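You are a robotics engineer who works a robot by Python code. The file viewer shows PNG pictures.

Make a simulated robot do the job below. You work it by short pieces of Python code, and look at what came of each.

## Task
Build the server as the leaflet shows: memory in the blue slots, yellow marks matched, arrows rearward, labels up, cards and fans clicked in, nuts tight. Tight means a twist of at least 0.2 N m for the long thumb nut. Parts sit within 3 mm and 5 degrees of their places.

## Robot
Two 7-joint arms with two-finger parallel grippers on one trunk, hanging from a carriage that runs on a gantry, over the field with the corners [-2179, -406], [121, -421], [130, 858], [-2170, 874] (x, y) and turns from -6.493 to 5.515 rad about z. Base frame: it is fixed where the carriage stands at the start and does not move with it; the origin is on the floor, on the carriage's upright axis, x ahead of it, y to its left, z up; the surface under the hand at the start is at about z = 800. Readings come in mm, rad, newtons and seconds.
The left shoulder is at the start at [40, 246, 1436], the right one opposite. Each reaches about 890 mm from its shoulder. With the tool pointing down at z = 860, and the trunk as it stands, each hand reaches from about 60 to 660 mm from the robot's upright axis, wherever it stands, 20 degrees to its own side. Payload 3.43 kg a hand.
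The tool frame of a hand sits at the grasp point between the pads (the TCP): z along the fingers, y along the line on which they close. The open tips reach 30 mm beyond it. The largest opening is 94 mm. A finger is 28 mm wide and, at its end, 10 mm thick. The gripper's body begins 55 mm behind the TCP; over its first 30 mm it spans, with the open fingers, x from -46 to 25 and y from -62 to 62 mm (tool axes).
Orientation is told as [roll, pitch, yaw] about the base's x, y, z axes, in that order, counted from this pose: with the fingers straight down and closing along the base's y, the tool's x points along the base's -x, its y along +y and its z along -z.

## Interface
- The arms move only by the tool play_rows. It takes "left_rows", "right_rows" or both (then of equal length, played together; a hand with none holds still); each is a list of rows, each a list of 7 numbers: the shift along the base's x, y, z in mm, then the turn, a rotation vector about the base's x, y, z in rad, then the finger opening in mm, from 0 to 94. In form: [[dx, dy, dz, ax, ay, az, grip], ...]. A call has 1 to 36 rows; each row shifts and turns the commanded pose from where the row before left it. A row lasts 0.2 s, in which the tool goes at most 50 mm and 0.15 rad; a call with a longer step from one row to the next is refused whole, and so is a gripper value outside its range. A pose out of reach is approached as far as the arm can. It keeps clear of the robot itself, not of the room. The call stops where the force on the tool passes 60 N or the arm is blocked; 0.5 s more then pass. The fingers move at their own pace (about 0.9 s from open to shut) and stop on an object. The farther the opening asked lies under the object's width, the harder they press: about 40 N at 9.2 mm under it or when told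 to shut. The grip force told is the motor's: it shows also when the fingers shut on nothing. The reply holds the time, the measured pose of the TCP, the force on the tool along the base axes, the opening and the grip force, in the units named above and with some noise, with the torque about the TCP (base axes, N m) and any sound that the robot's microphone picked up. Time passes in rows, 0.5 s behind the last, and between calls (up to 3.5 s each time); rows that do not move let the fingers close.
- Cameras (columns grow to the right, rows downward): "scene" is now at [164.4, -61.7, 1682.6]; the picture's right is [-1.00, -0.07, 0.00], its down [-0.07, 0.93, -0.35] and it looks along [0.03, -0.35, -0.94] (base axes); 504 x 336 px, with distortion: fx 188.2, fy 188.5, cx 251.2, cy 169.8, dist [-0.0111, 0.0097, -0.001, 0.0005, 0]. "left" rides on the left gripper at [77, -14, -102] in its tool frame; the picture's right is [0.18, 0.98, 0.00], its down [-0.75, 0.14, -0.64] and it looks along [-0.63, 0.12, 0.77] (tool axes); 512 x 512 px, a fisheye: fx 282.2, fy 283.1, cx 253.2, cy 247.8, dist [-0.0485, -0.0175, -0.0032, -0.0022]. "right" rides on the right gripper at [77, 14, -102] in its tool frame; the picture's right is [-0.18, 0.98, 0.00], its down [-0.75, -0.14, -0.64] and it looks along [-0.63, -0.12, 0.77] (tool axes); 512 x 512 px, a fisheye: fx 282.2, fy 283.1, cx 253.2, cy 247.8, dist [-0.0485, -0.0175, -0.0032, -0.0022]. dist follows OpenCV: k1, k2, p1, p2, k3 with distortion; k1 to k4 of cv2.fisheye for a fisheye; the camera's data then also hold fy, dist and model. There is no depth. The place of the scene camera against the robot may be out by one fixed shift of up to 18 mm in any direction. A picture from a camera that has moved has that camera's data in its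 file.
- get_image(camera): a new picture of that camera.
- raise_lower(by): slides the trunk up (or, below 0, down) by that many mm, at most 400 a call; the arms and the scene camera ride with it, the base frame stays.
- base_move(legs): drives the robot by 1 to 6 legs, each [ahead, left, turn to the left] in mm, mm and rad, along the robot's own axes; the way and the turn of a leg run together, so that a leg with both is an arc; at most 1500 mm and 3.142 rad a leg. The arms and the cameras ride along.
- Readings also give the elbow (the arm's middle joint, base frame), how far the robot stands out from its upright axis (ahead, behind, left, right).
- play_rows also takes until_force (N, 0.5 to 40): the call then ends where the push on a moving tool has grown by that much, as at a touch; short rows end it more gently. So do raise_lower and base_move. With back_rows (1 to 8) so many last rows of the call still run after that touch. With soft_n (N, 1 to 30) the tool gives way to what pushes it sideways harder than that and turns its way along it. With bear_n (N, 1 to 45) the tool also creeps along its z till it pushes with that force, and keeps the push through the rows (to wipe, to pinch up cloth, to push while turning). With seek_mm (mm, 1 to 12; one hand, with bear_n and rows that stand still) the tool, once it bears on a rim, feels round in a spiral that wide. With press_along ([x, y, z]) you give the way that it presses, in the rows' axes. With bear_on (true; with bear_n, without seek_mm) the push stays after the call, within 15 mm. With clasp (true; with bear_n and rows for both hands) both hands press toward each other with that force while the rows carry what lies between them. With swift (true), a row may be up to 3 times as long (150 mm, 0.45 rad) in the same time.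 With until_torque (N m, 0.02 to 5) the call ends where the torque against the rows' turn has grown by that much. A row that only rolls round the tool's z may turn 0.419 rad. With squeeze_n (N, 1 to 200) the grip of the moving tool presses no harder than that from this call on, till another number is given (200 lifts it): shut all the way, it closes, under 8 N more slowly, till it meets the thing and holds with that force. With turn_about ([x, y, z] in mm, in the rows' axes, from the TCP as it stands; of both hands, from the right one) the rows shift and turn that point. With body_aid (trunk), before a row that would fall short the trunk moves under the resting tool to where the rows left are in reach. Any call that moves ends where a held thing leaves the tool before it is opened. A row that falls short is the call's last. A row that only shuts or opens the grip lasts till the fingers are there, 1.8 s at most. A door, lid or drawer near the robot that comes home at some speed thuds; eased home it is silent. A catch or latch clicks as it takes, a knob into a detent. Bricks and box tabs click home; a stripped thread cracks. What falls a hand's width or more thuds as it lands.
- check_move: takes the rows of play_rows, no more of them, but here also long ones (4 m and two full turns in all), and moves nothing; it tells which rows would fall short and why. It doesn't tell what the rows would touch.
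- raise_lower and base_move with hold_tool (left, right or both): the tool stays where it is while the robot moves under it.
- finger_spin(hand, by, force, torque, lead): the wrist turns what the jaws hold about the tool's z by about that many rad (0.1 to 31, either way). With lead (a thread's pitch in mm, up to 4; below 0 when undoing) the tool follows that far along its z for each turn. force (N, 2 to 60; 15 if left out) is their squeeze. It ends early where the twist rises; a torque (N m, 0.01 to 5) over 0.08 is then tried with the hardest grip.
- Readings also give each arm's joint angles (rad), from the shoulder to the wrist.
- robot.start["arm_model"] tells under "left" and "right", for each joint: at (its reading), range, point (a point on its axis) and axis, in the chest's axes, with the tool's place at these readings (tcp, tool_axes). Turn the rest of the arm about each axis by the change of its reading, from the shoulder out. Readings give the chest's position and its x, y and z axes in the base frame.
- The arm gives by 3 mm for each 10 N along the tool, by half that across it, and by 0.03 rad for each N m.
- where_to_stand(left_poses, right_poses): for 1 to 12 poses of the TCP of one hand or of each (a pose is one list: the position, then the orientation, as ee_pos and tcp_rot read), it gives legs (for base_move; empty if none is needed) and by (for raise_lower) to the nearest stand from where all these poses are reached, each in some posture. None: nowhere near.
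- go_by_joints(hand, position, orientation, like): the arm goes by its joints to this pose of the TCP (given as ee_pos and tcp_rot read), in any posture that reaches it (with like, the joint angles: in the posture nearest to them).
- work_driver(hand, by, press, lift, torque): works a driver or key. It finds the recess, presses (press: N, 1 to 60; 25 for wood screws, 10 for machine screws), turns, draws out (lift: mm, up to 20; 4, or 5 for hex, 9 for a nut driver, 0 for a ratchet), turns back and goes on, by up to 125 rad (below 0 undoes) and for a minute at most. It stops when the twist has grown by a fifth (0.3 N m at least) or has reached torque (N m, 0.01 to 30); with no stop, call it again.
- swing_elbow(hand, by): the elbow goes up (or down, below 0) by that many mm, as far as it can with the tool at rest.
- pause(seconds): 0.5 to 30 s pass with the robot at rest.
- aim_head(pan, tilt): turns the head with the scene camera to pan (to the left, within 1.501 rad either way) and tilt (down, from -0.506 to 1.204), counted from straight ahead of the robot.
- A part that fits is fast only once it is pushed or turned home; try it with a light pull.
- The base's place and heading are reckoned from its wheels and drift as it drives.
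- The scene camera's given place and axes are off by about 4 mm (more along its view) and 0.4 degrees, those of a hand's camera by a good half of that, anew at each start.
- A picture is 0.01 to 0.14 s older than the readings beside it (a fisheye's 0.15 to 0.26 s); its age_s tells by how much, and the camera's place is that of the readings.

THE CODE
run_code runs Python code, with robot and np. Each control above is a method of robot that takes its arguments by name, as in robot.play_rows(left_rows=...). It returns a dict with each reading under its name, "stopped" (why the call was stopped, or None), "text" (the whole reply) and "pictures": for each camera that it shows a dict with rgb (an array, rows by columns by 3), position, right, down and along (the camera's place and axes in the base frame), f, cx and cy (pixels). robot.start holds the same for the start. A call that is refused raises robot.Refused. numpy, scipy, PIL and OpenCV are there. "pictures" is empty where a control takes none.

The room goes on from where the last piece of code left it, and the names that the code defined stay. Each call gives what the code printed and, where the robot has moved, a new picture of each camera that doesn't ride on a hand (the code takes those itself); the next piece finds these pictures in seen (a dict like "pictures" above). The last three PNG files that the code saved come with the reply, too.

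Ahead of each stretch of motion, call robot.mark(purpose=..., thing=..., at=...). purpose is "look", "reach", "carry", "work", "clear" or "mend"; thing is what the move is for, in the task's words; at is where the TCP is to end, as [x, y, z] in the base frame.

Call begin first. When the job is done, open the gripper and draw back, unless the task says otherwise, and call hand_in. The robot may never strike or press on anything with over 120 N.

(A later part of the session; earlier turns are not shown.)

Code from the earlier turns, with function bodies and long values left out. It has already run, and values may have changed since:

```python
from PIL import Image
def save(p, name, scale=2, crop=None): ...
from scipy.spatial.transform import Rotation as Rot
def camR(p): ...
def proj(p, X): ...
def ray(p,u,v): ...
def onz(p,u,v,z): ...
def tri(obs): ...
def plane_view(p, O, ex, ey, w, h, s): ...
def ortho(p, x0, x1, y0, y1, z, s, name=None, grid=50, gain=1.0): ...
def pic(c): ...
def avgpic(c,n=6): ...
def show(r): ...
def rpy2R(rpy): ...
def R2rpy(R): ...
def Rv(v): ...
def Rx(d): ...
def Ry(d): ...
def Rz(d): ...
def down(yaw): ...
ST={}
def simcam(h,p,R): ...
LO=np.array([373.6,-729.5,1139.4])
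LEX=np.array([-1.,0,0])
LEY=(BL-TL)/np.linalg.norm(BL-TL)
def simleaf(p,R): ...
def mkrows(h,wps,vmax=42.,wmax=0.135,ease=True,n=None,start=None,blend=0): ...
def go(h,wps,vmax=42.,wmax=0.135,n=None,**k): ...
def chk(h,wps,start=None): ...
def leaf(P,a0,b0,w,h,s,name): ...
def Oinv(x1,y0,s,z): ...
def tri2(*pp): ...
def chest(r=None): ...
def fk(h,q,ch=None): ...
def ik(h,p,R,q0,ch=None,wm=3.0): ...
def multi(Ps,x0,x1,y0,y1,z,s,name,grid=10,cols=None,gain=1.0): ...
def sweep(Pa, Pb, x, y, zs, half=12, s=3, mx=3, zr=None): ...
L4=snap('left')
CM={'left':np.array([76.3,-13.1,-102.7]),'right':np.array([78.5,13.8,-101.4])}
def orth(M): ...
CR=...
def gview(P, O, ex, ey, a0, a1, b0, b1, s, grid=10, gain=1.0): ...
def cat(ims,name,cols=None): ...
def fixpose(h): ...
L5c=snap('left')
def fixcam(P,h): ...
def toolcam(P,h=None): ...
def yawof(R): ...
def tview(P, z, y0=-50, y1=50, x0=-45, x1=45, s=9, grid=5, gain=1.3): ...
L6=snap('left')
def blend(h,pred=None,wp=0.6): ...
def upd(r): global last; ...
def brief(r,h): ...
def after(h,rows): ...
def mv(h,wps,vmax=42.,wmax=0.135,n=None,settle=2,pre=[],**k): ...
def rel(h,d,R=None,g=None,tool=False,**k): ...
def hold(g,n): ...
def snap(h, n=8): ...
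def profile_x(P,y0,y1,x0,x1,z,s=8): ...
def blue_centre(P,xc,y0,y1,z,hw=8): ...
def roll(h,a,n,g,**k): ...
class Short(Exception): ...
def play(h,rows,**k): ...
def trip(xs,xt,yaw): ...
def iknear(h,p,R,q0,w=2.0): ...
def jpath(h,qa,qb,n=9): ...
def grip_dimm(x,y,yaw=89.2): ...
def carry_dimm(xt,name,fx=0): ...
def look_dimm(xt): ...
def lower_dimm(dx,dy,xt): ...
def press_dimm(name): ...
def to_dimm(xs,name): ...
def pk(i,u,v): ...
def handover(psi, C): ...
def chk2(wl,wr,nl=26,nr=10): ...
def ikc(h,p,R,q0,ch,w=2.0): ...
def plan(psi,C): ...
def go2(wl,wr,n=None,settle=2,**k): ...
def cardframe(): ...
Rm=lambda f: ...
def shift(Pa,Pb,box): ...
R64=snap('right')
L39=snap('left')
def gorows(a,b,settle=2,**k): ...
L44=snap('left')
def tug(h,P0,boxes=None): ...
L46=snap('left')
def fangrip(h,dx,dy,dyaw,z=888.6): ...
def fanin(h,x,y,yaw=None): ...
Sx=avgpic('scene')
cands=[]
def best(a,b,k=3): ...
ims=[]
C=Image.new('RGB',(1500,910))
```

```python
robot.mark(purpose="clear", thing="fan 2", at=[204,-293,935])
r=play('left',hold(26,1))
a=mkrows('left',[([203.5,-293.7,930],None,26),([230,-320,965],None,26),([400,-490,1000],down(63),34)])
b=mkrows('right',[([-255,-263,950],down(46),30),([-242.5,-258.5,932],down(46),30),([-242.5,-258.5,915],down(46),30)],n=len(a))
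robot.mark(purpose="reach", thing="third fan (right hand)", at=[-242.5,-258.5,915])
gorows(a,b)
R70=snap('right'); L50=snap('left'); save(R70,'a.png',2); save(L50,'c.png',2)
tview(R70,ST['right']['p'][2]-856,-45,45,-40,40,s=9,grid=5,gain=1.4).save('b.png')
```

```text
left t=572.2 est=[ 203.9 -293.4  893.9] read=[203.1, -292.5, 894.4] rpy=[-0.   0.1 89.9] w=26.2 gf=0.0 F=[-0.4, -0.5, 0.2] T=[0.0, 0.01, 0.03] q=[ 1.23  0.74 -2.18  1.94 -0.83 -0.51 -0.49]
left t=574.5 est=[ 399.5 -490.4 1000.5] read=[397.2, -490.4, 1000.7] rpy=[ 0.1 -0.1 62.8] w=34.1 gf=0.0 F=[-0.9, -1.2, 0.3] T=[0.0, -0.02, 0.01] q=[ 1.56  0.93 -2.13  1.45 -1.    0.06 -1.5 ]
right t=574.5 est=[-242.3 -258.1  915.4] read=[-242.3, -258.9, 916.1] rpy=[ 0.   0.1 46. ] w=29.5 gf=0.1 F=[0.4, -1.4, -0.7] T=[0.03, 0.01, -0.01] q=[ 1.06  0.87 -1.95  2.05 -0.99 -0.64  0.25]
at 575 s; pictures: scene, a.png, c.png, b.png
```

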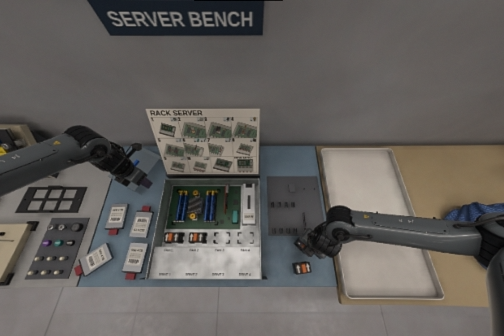

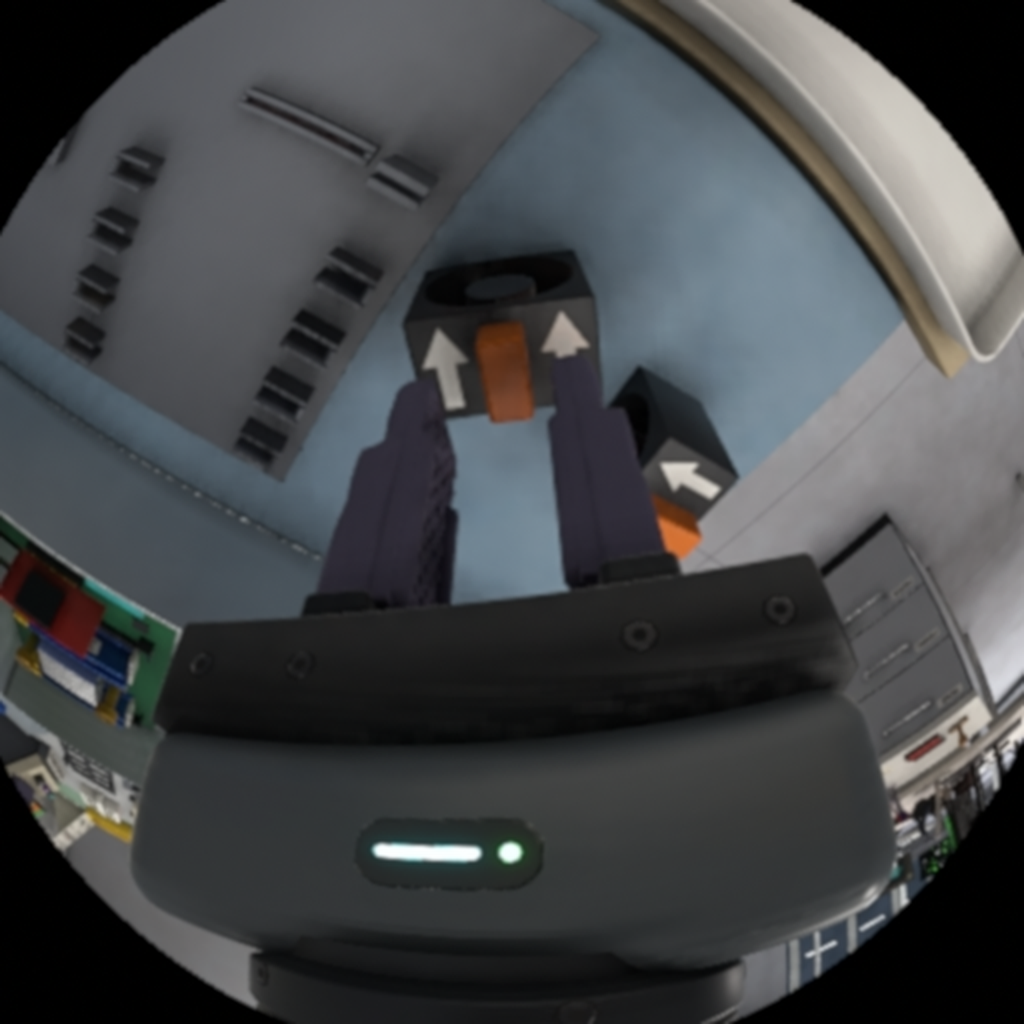

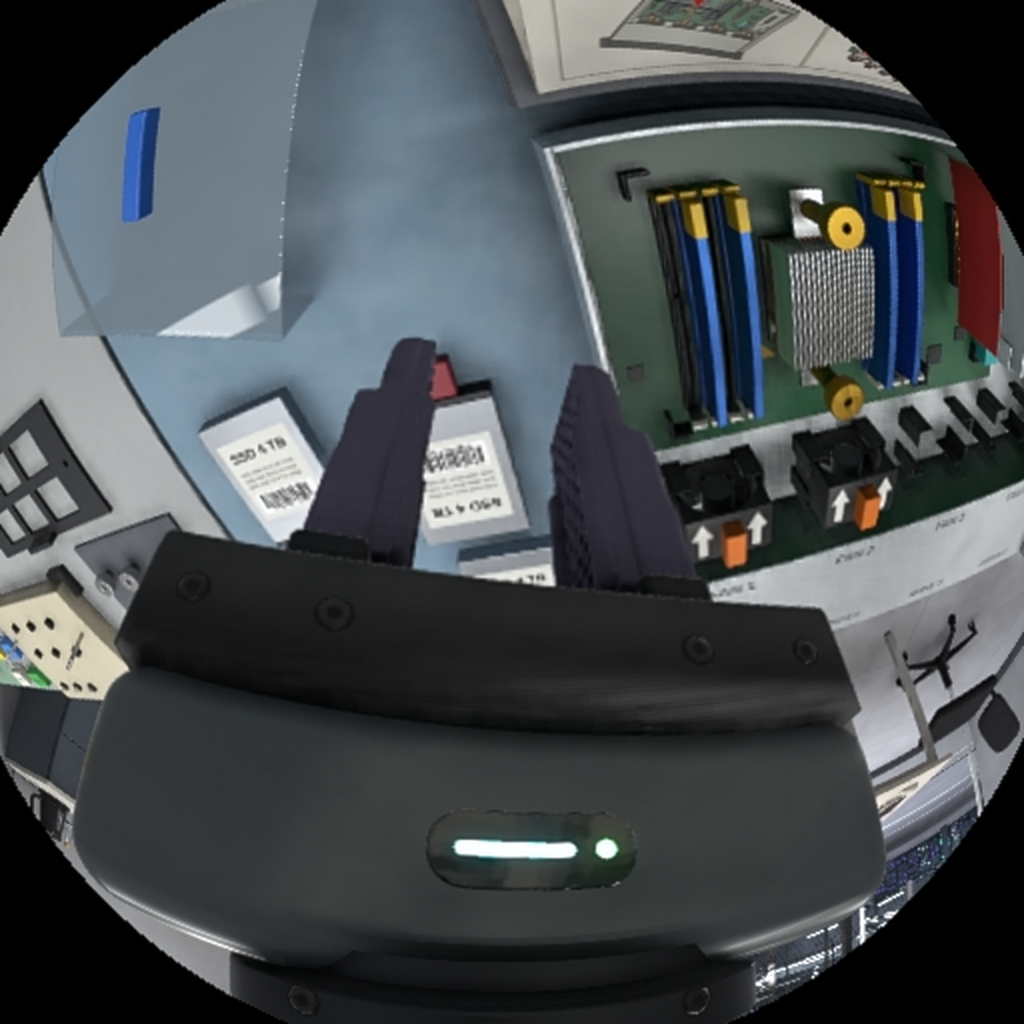

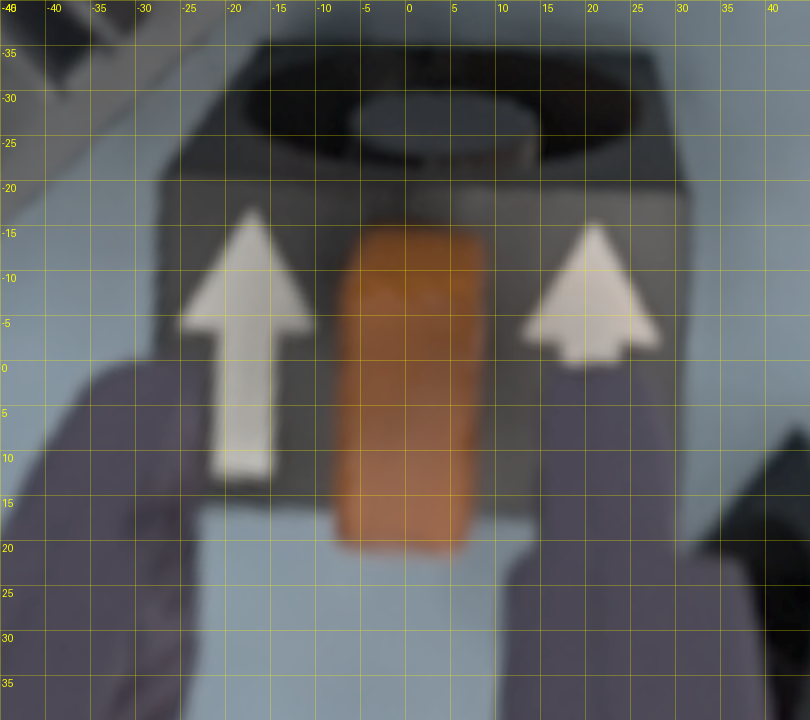

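```python
R71=fangrip('right',1.25,1.5,-2.2,z=888)
robot.mark(purpose="carry", thing="fan to seat FAN 3", at=[101,-291,930])
p=ST['right']['p']; Rr=down(89.6)
wps=[([p[0],p[1],925],None,0),([-225,-261,975],down(54),0),([-150,-270,998],down(68),0),([55,-288,995],Rr,0),([97,-291,968],Rr,0),([100.5,-291,950],Rr,0),([100.5,-291,932],Rr,0)]
chk('right',wps)
r=mv('right',wps,vmax=38,settle=2)
R72=snap('right'); save(R72,'a.png',2)
multi([R72],-40,160,-345,-255,805,7,'b.png',grid=5,gain=1.3)
```

```text
right t=575.7 est=[-243.6 -258.   888.7] read=[-242.8, -258.9, 889.6] rpy=[ 0.   0.1 43.8] w=26.0 gf=0.2 F=[0.5, 0.9, -0.2] T=[0.03, -0.01, 0.02] q=[ 1.01  0.85 -1.95  1.98 -0.92 -0.64  0.21]
right t=576.7 est=[-243.3 -258.1  889.2] read=[-242.7, -259.1, 889.6] rpy=[ 0.   0.2 43.7] w=13.1 gf=40.2 F=[-0.8, 0.1, 0.1] T=[-0.01, 0.01, 0.02] q=[ 1.01  0.85 -1.95  1.98 -0.92 -0.64  0.21]
every row is in reach
right t=580.0 est=[  99.6 -290.7  931.8] read=[98.1, -292.0, 931.6] rpy=[-0.2 -0.1 89.7] w=13.1 gf=39.8 F=[0.1, -0.5, -1.3] T=[-0.03, 0.01, 0.01] q=[ 1.23 -0.24 -2.03  1.41 -1.14 -0.27  0.09]
at 580 s; pictures: scene, g.png, a.png, b.png
```

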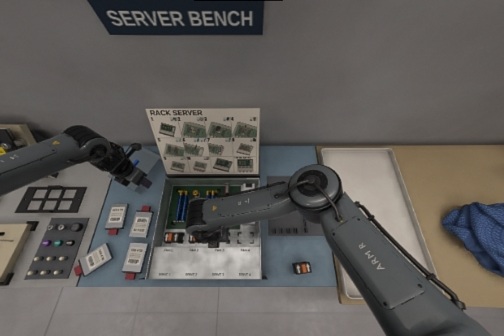

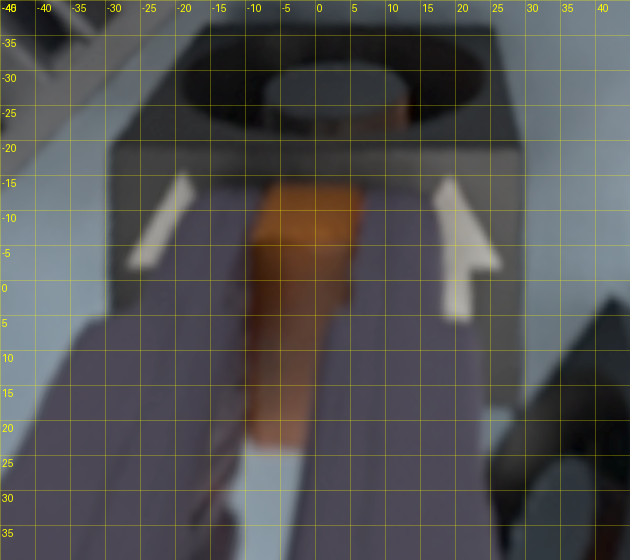

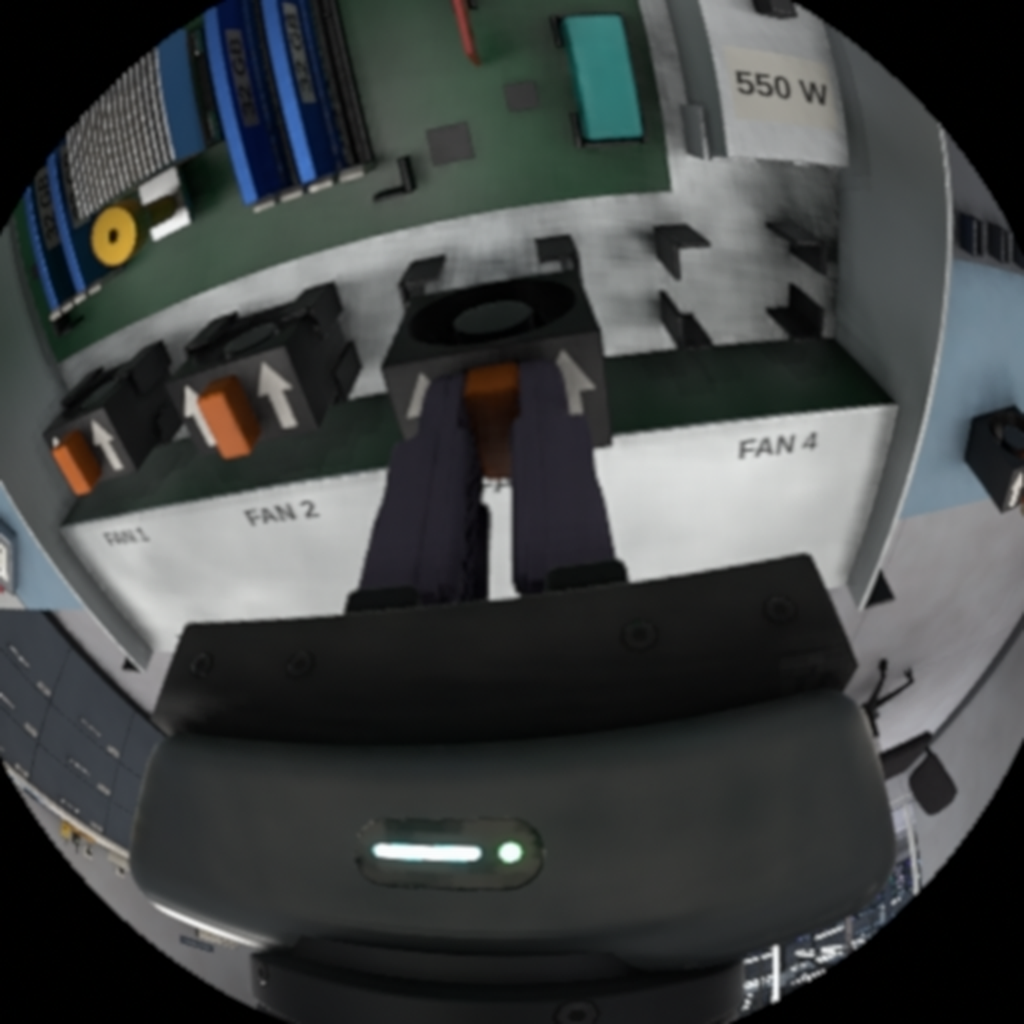

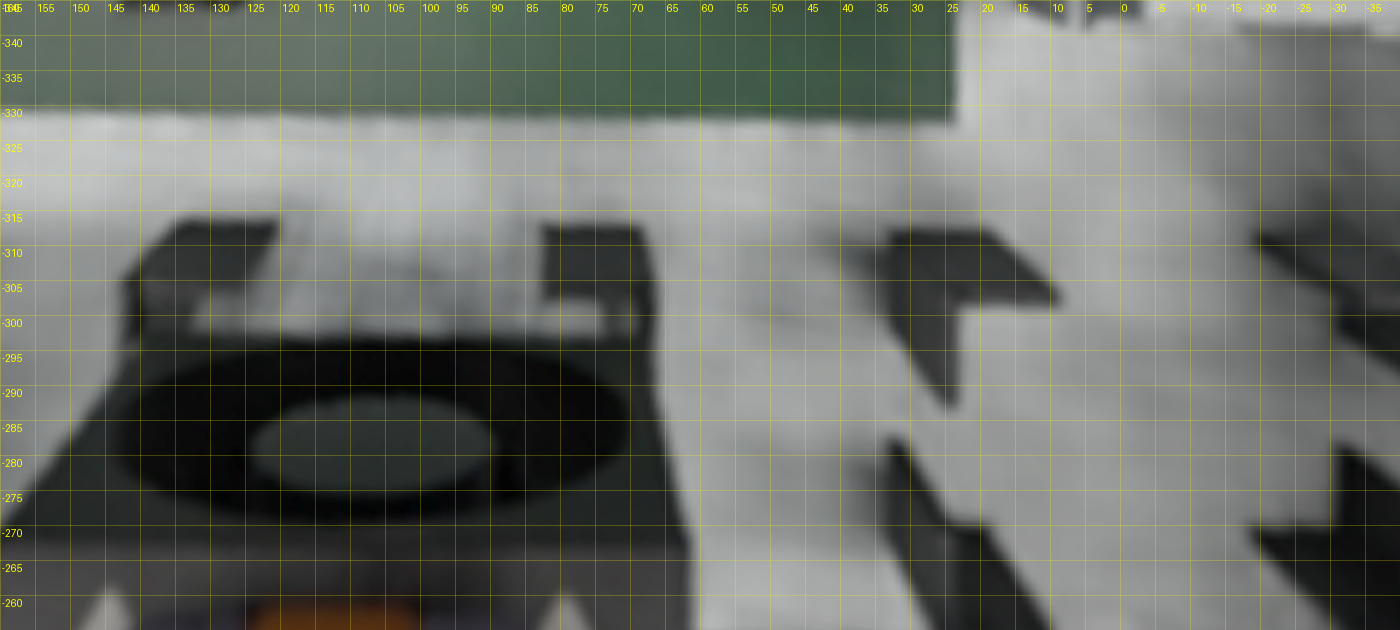

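```python
robot.mark(purpose="work", thing="fan into seat FAN 3", at=[101.7,-290.5,893])
r=fanin('right',101.7,-290.5,89.4)
R73=snap('right'); save(R73,'a.png',2)
if 'snap' in r['text']:
    robot.mark(purpose="work", thing="light pull on the fan", at=[101.7,-290.5,894])
    r=tug('right',R73)
multi([R64,L46],-280,-180,-220,-130,856,5,'b.png',grid=5,gain=1.3)
```

```text
right t=583.6 est=[ 100.1 -289.5  893.3] read=[99.8, -291.1, 893.3] rpy=[ 0.   0.1 89.4] w=13.1 gf=39.9 F=[-1.6, 2.5, 0.8] T=[-0.08, 0.11, 0.0] q=[ 1.11 -0.25 -2.03  1.27 -1.12 -0.34 -0.02]
   >> heard: snap | stopped in row 16 (right hand): the force on the tool changed by as much as was asked; the commanded pose now lies on the row's line, as far along as the tool got
right t=584.6 est=[ 100.2 -289.6  893.4] read=[99.9, -291.1, 893.3] rpy=[ 0.   0.1 89.3] w=13.1 gf=39.9 F=[-2.4, 1.8, -1.7] T=[-0.05, -0.04, 0.0] q=[ 1.11 -0.25 -2.03  1.27 -1.12 -0.34 -0.02]
   >> stopped in row 2 (right hand): the force on the tool changed by as much as was asked; the commanded pose now lies on the row's line, as far along as the tool got
shift [array([-0.01, -0.01], dtype=float32), array([ 0.02, -0.02], dtype=float32)]
at 585 s; pictures: scene, a.png, b.png
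```

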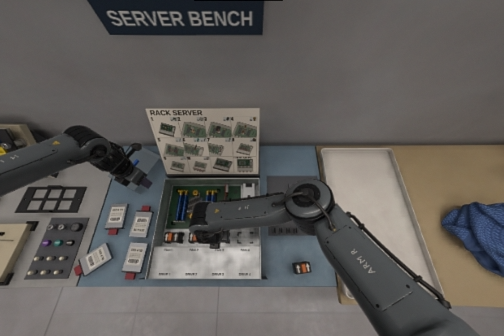

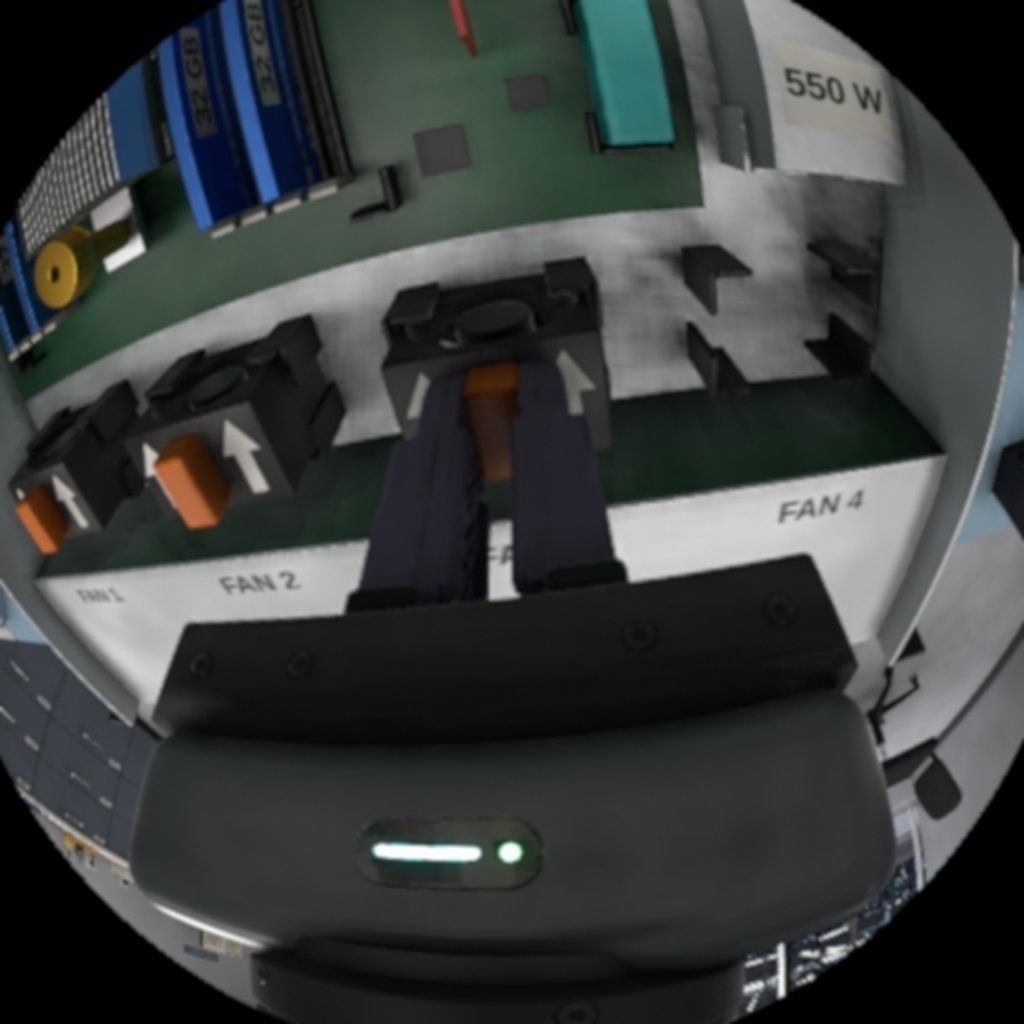

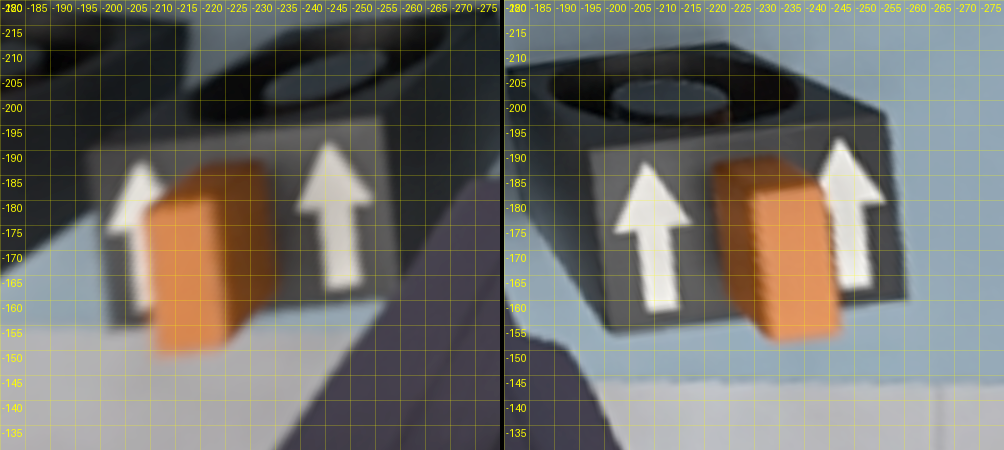

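```python
Rb=down(96.3)
wB=[([100,-290,930],None,26),([75,-283,950],None,26),([-190,-188,950],Rb,30),([-228.5,-175,935],Rb,30),([-228.5,-175,915],Rb,30)]
chk('right',wB+[([-228.5,-175,888],Rb,30),([-228.5,-175,995],Rb,30),([0,-290,985],Rr,30),([0,-290,892],Rr,30)])
robot.mark(purpose="clear", thing="fan 3", at=[100,-290,930])
r=play('right',hold(26,1))
robot.mark(purpose="reach", thing="fourth fan", at=[-228.5,-175,915])
r=mv('right',wB,vmax=40)
R74=snap('right'); save(R74,'a.png',2)
tview(R74,ST['right']['p'][2]-856,-45,45,-40,40,s=9,grid=5,gain=1.4).save('b.png')
```

```text
every row is in reach
right t=585.5 est=[ 100.9 -290.1  893.6] read=[102.2, -292.2, 893.5] rpy=[ 0.1 -0.2 89.3] w=26.0 gf=0.0 F=[0.0, -0.7, 0.4] T=[0.02, 0.03, -0.01] q=[ 1.11 -0.25 -2.02  1.26 -1.12 -0.33 -0.03]
right t=588.5 est=[-228.6 -175.3  914.7] read=[-228.4, -178.4, 914.3] rpy=[ 0.   0.  96.4] w=30.4 gf=0.0 F=[-0.5, 0.4, -0.5] T=[0.0, -0.01, 0.03] q=[ 1.09  0.81 -2.18  2.2  -0.88 -0.8  -0.49]
at 588 s; pictures: scene, a.png, b.png
```

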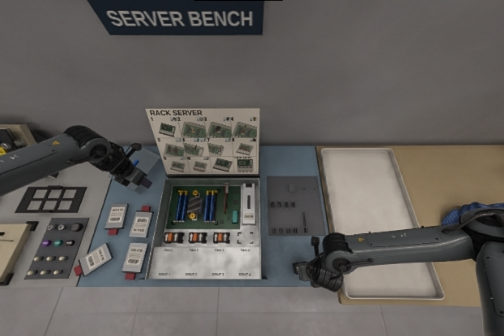

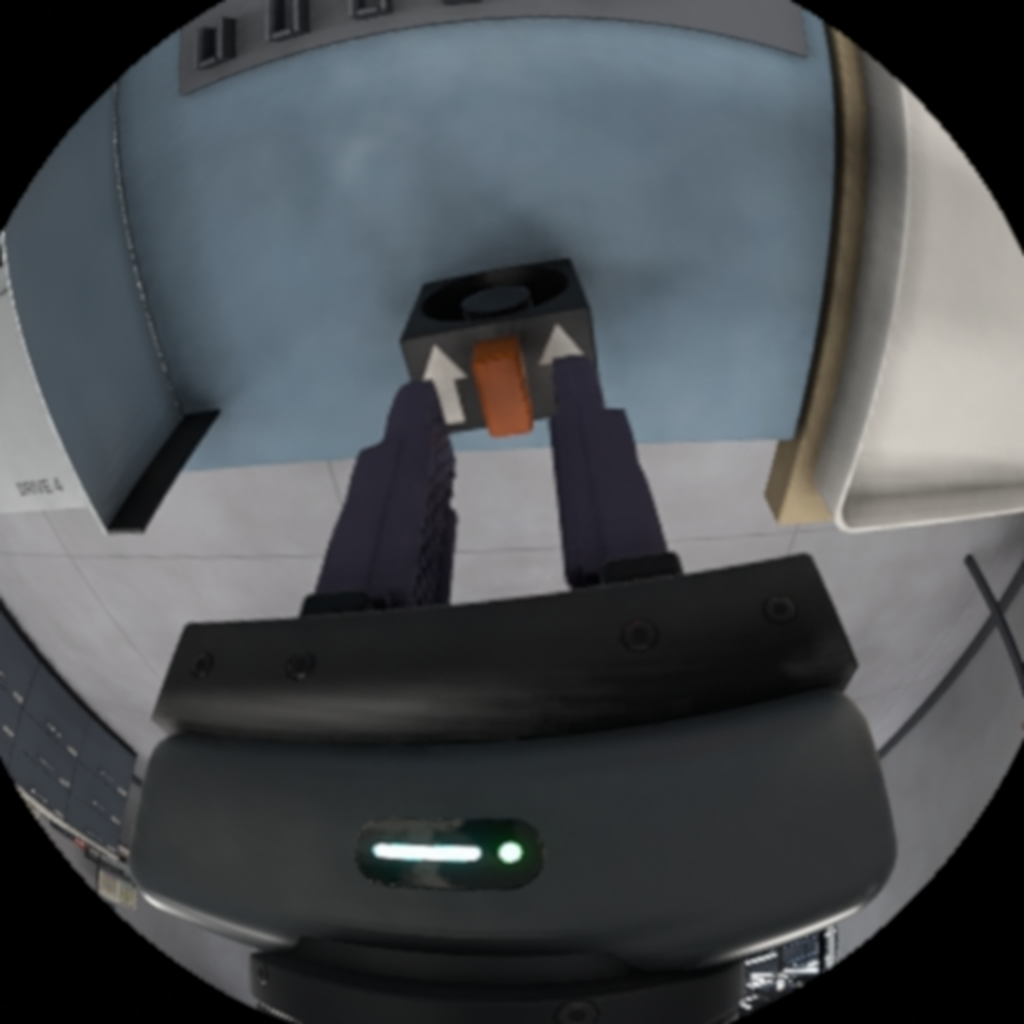

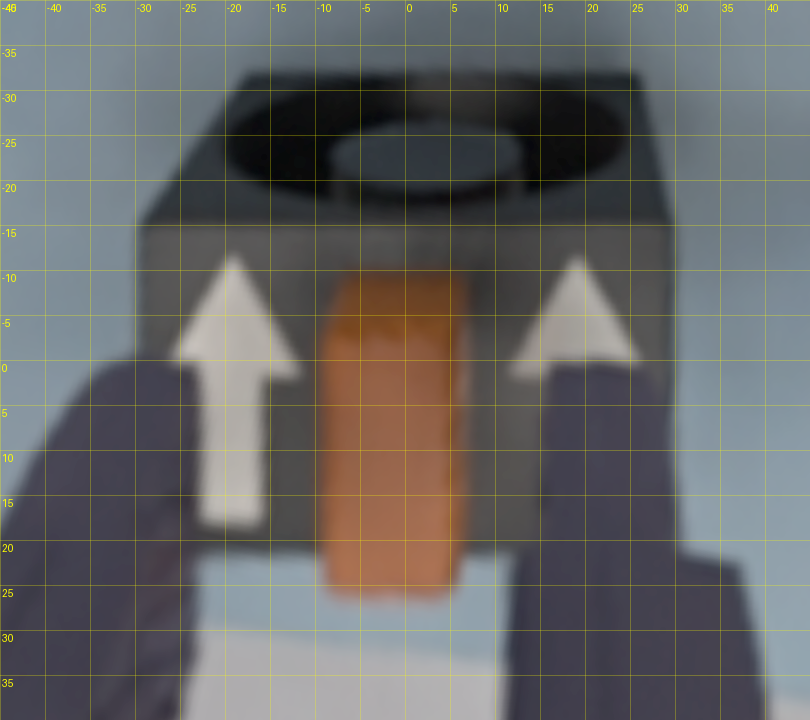

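```python
R75=fangrip('right',-3.3,0.0,0.0,z=887.6)
robot.mark(purpose="carry", thing="fan to seat FAN 4", at=[-0.5,-290,930])
p=ST['right']['p']; Rr=down(89.4)
wps=[([p[0],p[1],925],None,0),([-210,-182,975],None,0),([-150,-215,998],Rr,0),([-30,-278,995],Rr,0),([-3,-288,975],Rr,0),([-1,-289.5,950],Rr,0),([-1,-289.5,932],Rr,0)]
chk('right',wps)
r=mv('right',wps,vmax=36,settle=2)
R76=snap('right'); save(R76,'a.png',2)
multi([R76],-65,135,-345,-255,805,7,'b.png',grid=5,gain=1.3)
```

```text
right t=589.4 est=[-228.6 -172.5  887.6] read=[-227.2, -174.7, 887.1] rpy=[ 0.  -0.  96.5] w=26.3 gf=0.0 F=[0.1, 0.2, 0.8] T=[0.01, -0.01, 0.0] q=[ 1.04  0.79 -2.2   2.12 -0.78 -0.81 -0.58]
right t=590.4 est=[-228.4 -172.8  887.7] read=[-227.1, -174.9, 887.2] rpy=[ 0.  -0.  96.5] w=13.1 gf=40.2 F=[0.3, 0.0, 1.5] T=[0.0, 0.01, 0.02] q=[ 1.04  0.79 -2.2   2.12 -0.78 -0.81 -0.58]
every row is in reach
right t=593.5 est=[  -1.9 -289.8  932.3] read=[-3.5, -292.3, 932.4] rpy=[-0.2  0.1 89.3] w=13.1 gf=40.0 F=[0.6, -0.6, -1.9] T=[0.0, 0.0, -0.01] q=[ 1.23  0.07 -2.02  1.71 -1.14 -0.41  0.07]
at 594 s; pictures: scene, g.png, a.png, b.png
```

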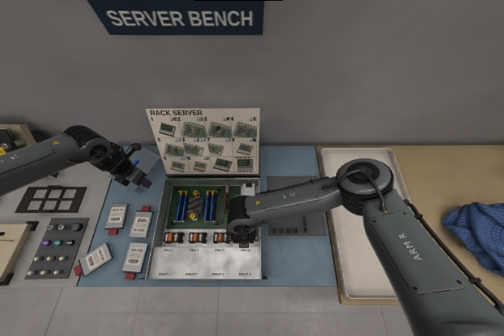

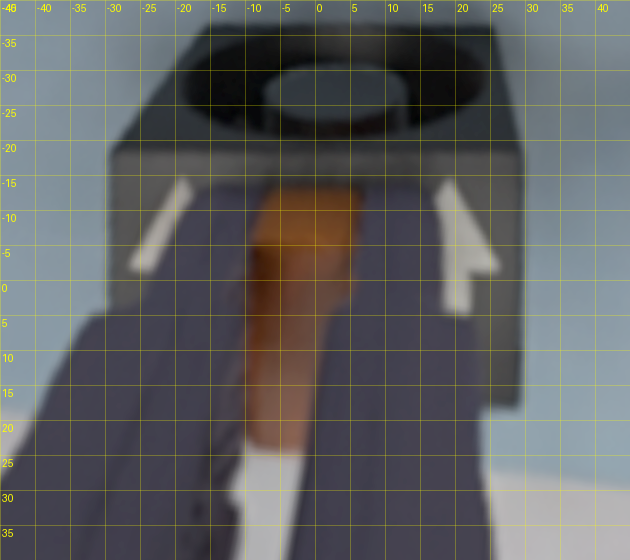

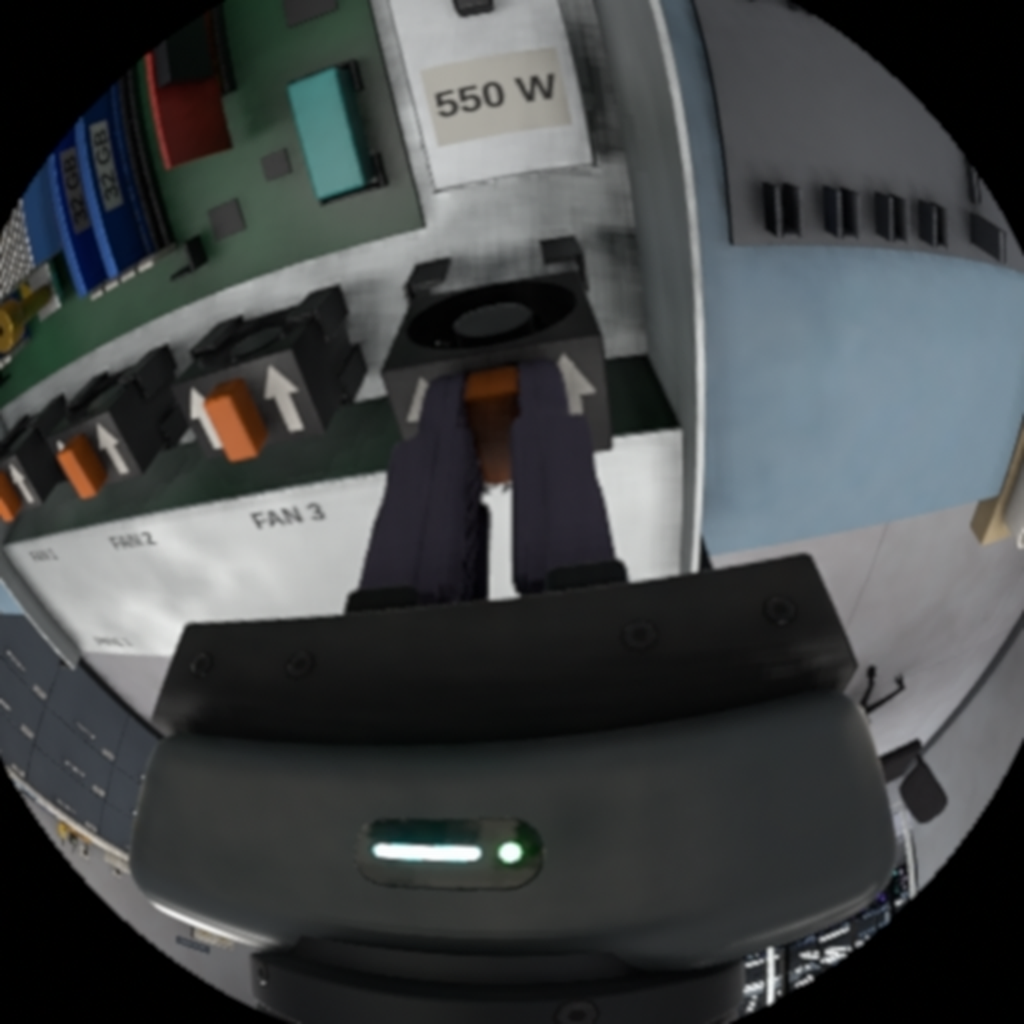

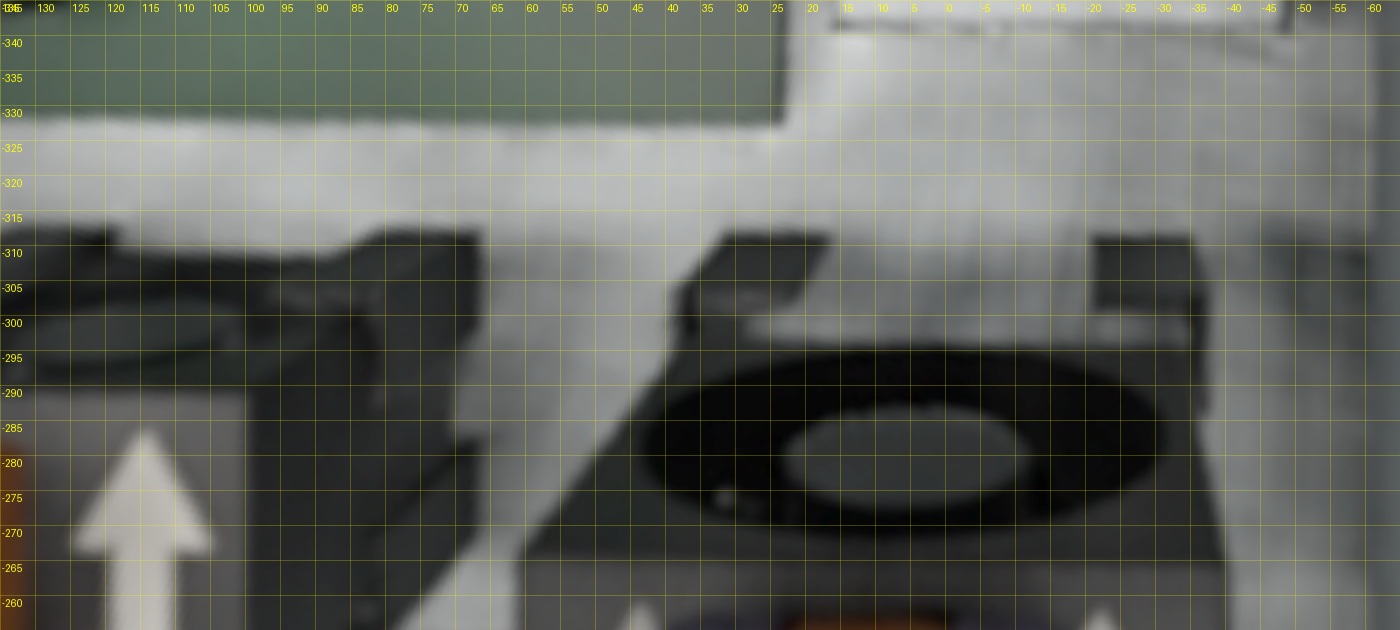

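```python
robot.mark(purpose="work", thing="fan into seat FAN 4", at=[-2.1,-289,892])
r=fanin('right',-2.1,-289.0,89.4)
R77=snap('right'); save(R77,'a.png',2)
if 'snap' in r['text']:
    robot.mark(purpose="work", thing="light pull on the fan", at=[-2.1,-289,893])
    r=tug('right',R77)
L51=snap('left')
multi([L51,L5c],400,680,-770,-470,860,2.6,'b.png',grid=10,gain=1.0)
```

```text
right t=597.4 est=[  -1.9 -289.8  892.7] read=[-2.0, -291.3, 892.6] rpy=[-0.1  0.1 89.4] w=13.1 gf=39.9 F=[0.0, -2.1, 0.0] T=[-0.08, 0.05, 0.05] q=[ 1.16  0.04 -2.06  1.6  -1.07 -0.42 -0.02]
   >> heard: snap | stopped in row 17 (right hand): the force on the tool changed by as much as was asked; the commanded pose now lies on the row's line, as far along as the tool got
right t=598.8 est=[  -2.  -289.8  892.7] read=[-2.1, -291.3, 892.6] rpy=[-0.1  0.1 89.4] w=13.1 gf=40.3 F=[0.2, -2.3, -0.7] T=[-0.05, 0.07, 0.07] q=[ 1.16  0.04 -2.06  1.6  -1.07 -0.43 -0.02]
   >> stopped in row 4 (right hand): the force on the tool changed by as much as was asked; the commanded pose now lies on the row's line, as far along as the tool got
shift [array([-0.01,  0.  ], dtype=float32), array([ 0.02, -0.  ], dtype=float32)]
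at 599 s; pictures: scene, a.png, b.png
```

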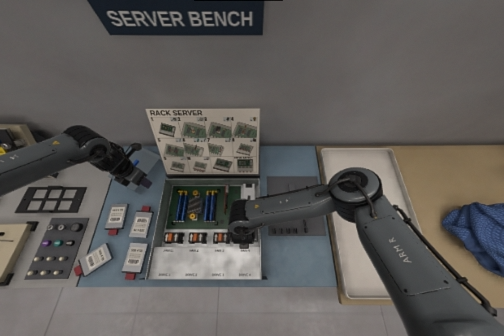

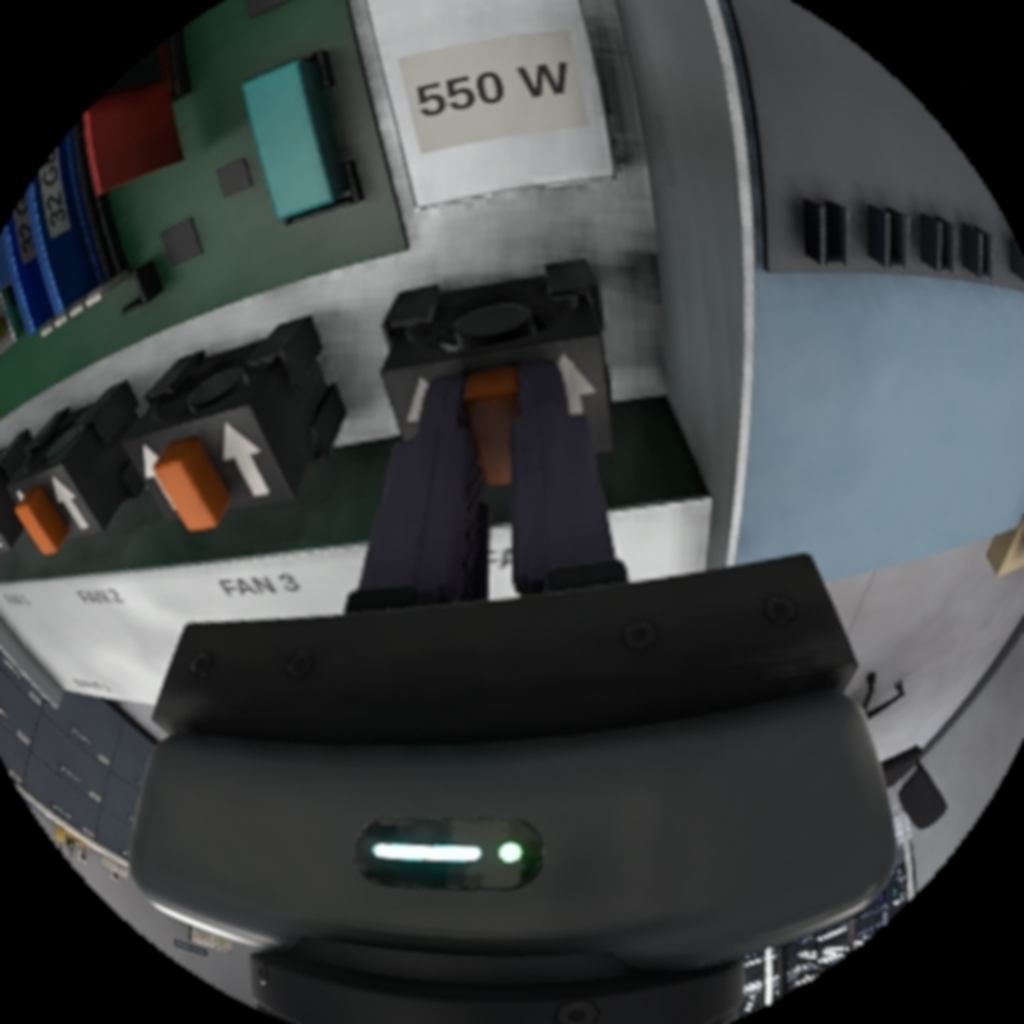

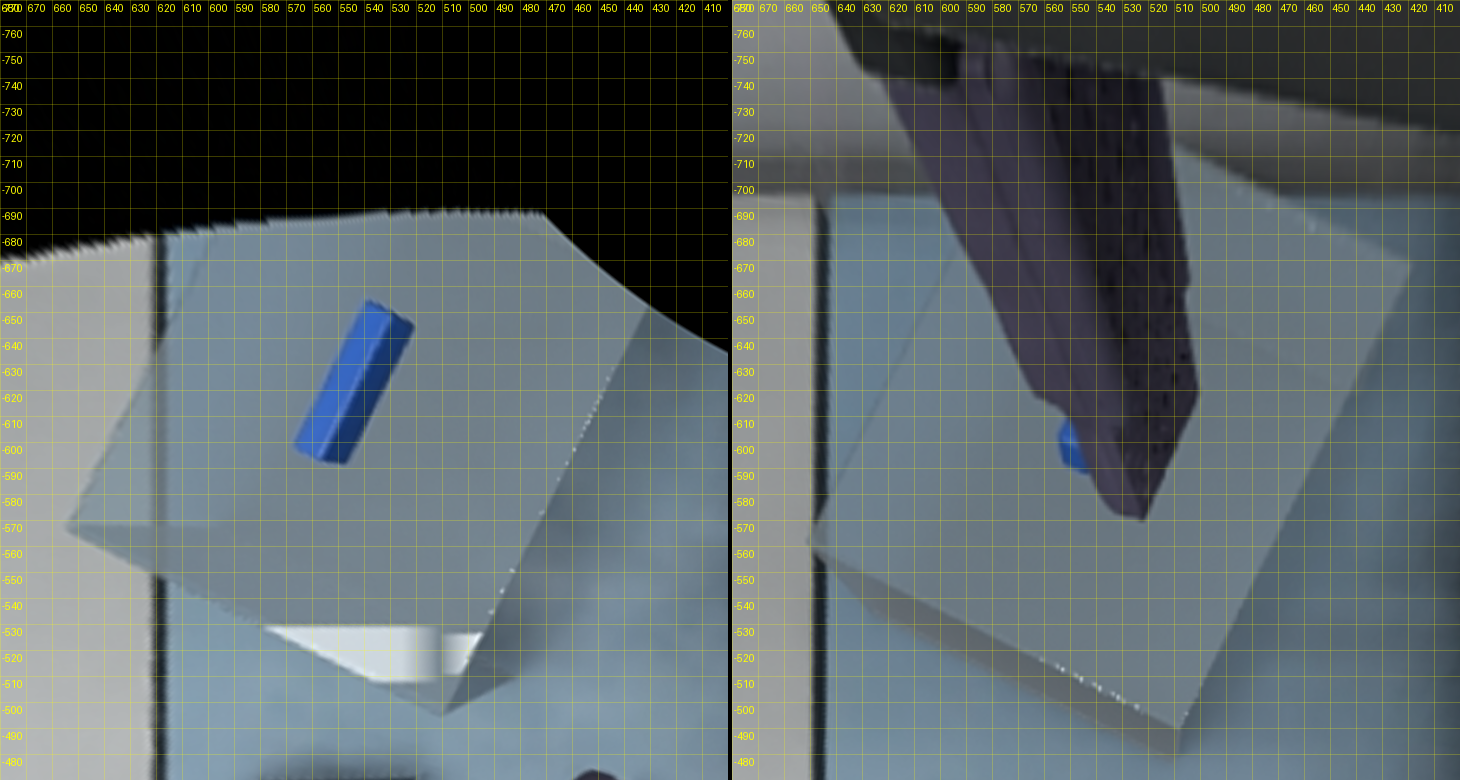

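```python
def fakecam(h,p,R):
    P=dict(R77 if h=='right' else L51); W=R@CR[h]
    P['position']=np.array(p,float)+R@CM[h]; P['right'],P['down'],P['along']=W[:,0],W[:,1],W[:,2]; return P
pts=np.array([[x,-140,815] for x in (-45,35,135,235,345)]+[[0,-20,815],[305,-20,815]],float)
pf=np.array([-170,30,905.])
for az in (0,-20,-35,-50):
  for tilt in (50,65):
    for roll in (90,135,180):
        d=np.array([np.cos(np.radians(az))*np.sin(np.radians(tilt)),np.sin(np.radians(az))*np.sin(np.radians(tilt)),-np.cos(np.radians(tilt))])
        R=Rz(az)@Ry(-tilt)@down(roll)
        P=fakecam('right',pf,R); u=np.array([proj(P,X)[0] for X in pts])
        ang=np.degrees(np.linalg.norm(Rot.from_matrix(R@down(90).T).as_rotvec()))
        ok=(np.linalg.norm(u-[253,248],axis=1)<250)&(u[:,1]>15)
        print(az,tilt,roll,round(ang),np.round(R[:,2],2),ok.sum(),np.round(u).astype(int).tolist())
multi([L44,L50,L6],420,720,-460,-130,815,1.7,'b.png',grid=20,gain=1.1)
```

```text
0 50 90 50 [ 0.77  0.   -0.64] 5 [[205, -16], [169, 8], [141, 31], [124, 46], [112, 59], [206, 92], [130, 105]]
0 50 135 66 [ 0.77  0.   -0.64] 2 [[351, 7], [295, -11], [247, -19], [215, -21], [191, -21], [249, 71], [162, 22]]
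0 50 180 100 [ 0.77  0.   -0.64] 4 [[416, 115], [388, 64], [358, 22], [335, -4], [315, -21], [296, 86], [257, -14]]
0 65 90 65 [ 0.91  0.   -0.42] 4 [[251, -24], [221, -4], [198, 14], [184, 27], [174, 37], [254, 82], [190, 84]]
0 65 135 78 [ 0.91  0.   -0.42] 3 [[385, 34], [336, 17], [295, 8], [267, 4], [246, 3], [289, 97], [217, 45]]
0 65 180 107 [ 0.91  0.   -0.42] 7 [[416, 150], [389, 105], [361, 68], [340, 44], [322, 27], [302, 129], [268, 36]]
-20 50 90 54 [ 0.72 -0.26 -0.64] 7 [[189, 37], [167, 69], [149, 98], [139, 117], [131, 132], [216, 144], [156, 176]]
-20 50 135 56 [ 0.72 -0.26 -0.64] 7 [[284, 23], [232, 24], [188, 30], [158, 37], [136, 43], [213, 114], [121, 94]]
-20 50 180 84 [ 0.72 -0.26 -0.64] 3 [[356, 79], [314, 40], [272, 11], [243, -6], [219, -17], [235, 90], [166, 8]]
-20 65 90 68 [ 0.85 -0.31 -0.42] 7 [[240, 26], [221, 55], [207, 80], [197, 97], [191, 110], [262, 134], [210, 156]]
-20 65 135 69 [ 0.85 -0.31 -0.42] 7 [[325, 51], [279, 51], [239, 55], [213, 60], [193, 64], [253, 137], [175, 112]]
-20 65 180 93 [ 0.85 -0.31 -0.42] 7 [[358, 121], [319, 88], [282, 61], [255, 44], [233, 32], [245, 133], [183, 56]]
-35 50 90 60 [ 0.63 -0.44 -0.64] 7 [[189, 80], [175, 116], [164, 148], [158, 170], [153, 187], [229, 181], [182, 228]]
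-35 50 135 51 [ 0.63 -0.44 -0.64] 7 [[243, 49], [196, 63], [156, 78], [129, 90], [109, 101], [195, 152], [104, 154]]
-35 50 180 73 [ 0.63 -0.44 -0.64] 4 [[306, 66], [256, 40], [209, 21], [176, 11], [151, 6], [193, 106], [106, 43]]
-35 65 90 73 [ 0.74 -0.52 -0.42] 7 [[240, 68], [228, 101], [219, 130], [213, 150], [208, 166], [272, 173], [230, 210]]
-35 65 135 66 [ 0.74 -0.52 -0.42] 7 [[287, 75], [244, 87], [207, 100], [182, 109], [163, 118], [233, 172], [153, 168]]
-35 65 180 83 [ 0.74 -0.52 -0.42] 7 [[311, 111], [266, 88], [223, 70], [193, 59], [169, 52], [205, 147], [125, 85]]
-50 50 90 70 [ 0.49 -0.59 -0.64] 7 [[196, 123], [190, 162], [185, 196], [183, 220], [181, 239], [247, 217], [213, 277]]
-50 50 135 50 [ 0.49 -0.59 -0.64] 7 [[211, 83], [170, 107], [135, 131], [111, 148], [94, 163], [185, 192], [98, 215]]
-50 50 180 63 [ 0.49 -0.59 -0.64] 5 [[255, 66], [200, 53], [150, 45], [116, 44], [90, 45], [155, 131], [55, 92]]
-50 65 90 80 [ 0.58 -0.69 -0.42] 7 [[245, 110], [240, 147], [235, 180], [231, 203], [229, 221], [286, 211], [253, 262]]
-50 65 135 65 [ 0.58 -0.69 -0.42] 7 [[255, 107], [216, 128], [183, 148], [160, 163], [142, 176], [219, 210], [139, 226]]
-50 65 180 75 [ 0.58 -0.69 -0.42] 7 [[264, 112], [214, 99], [168, 90], [135, 86], [110, 85], [168, 168], [74, 126]]
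at 599 s; pictures: b.png
```

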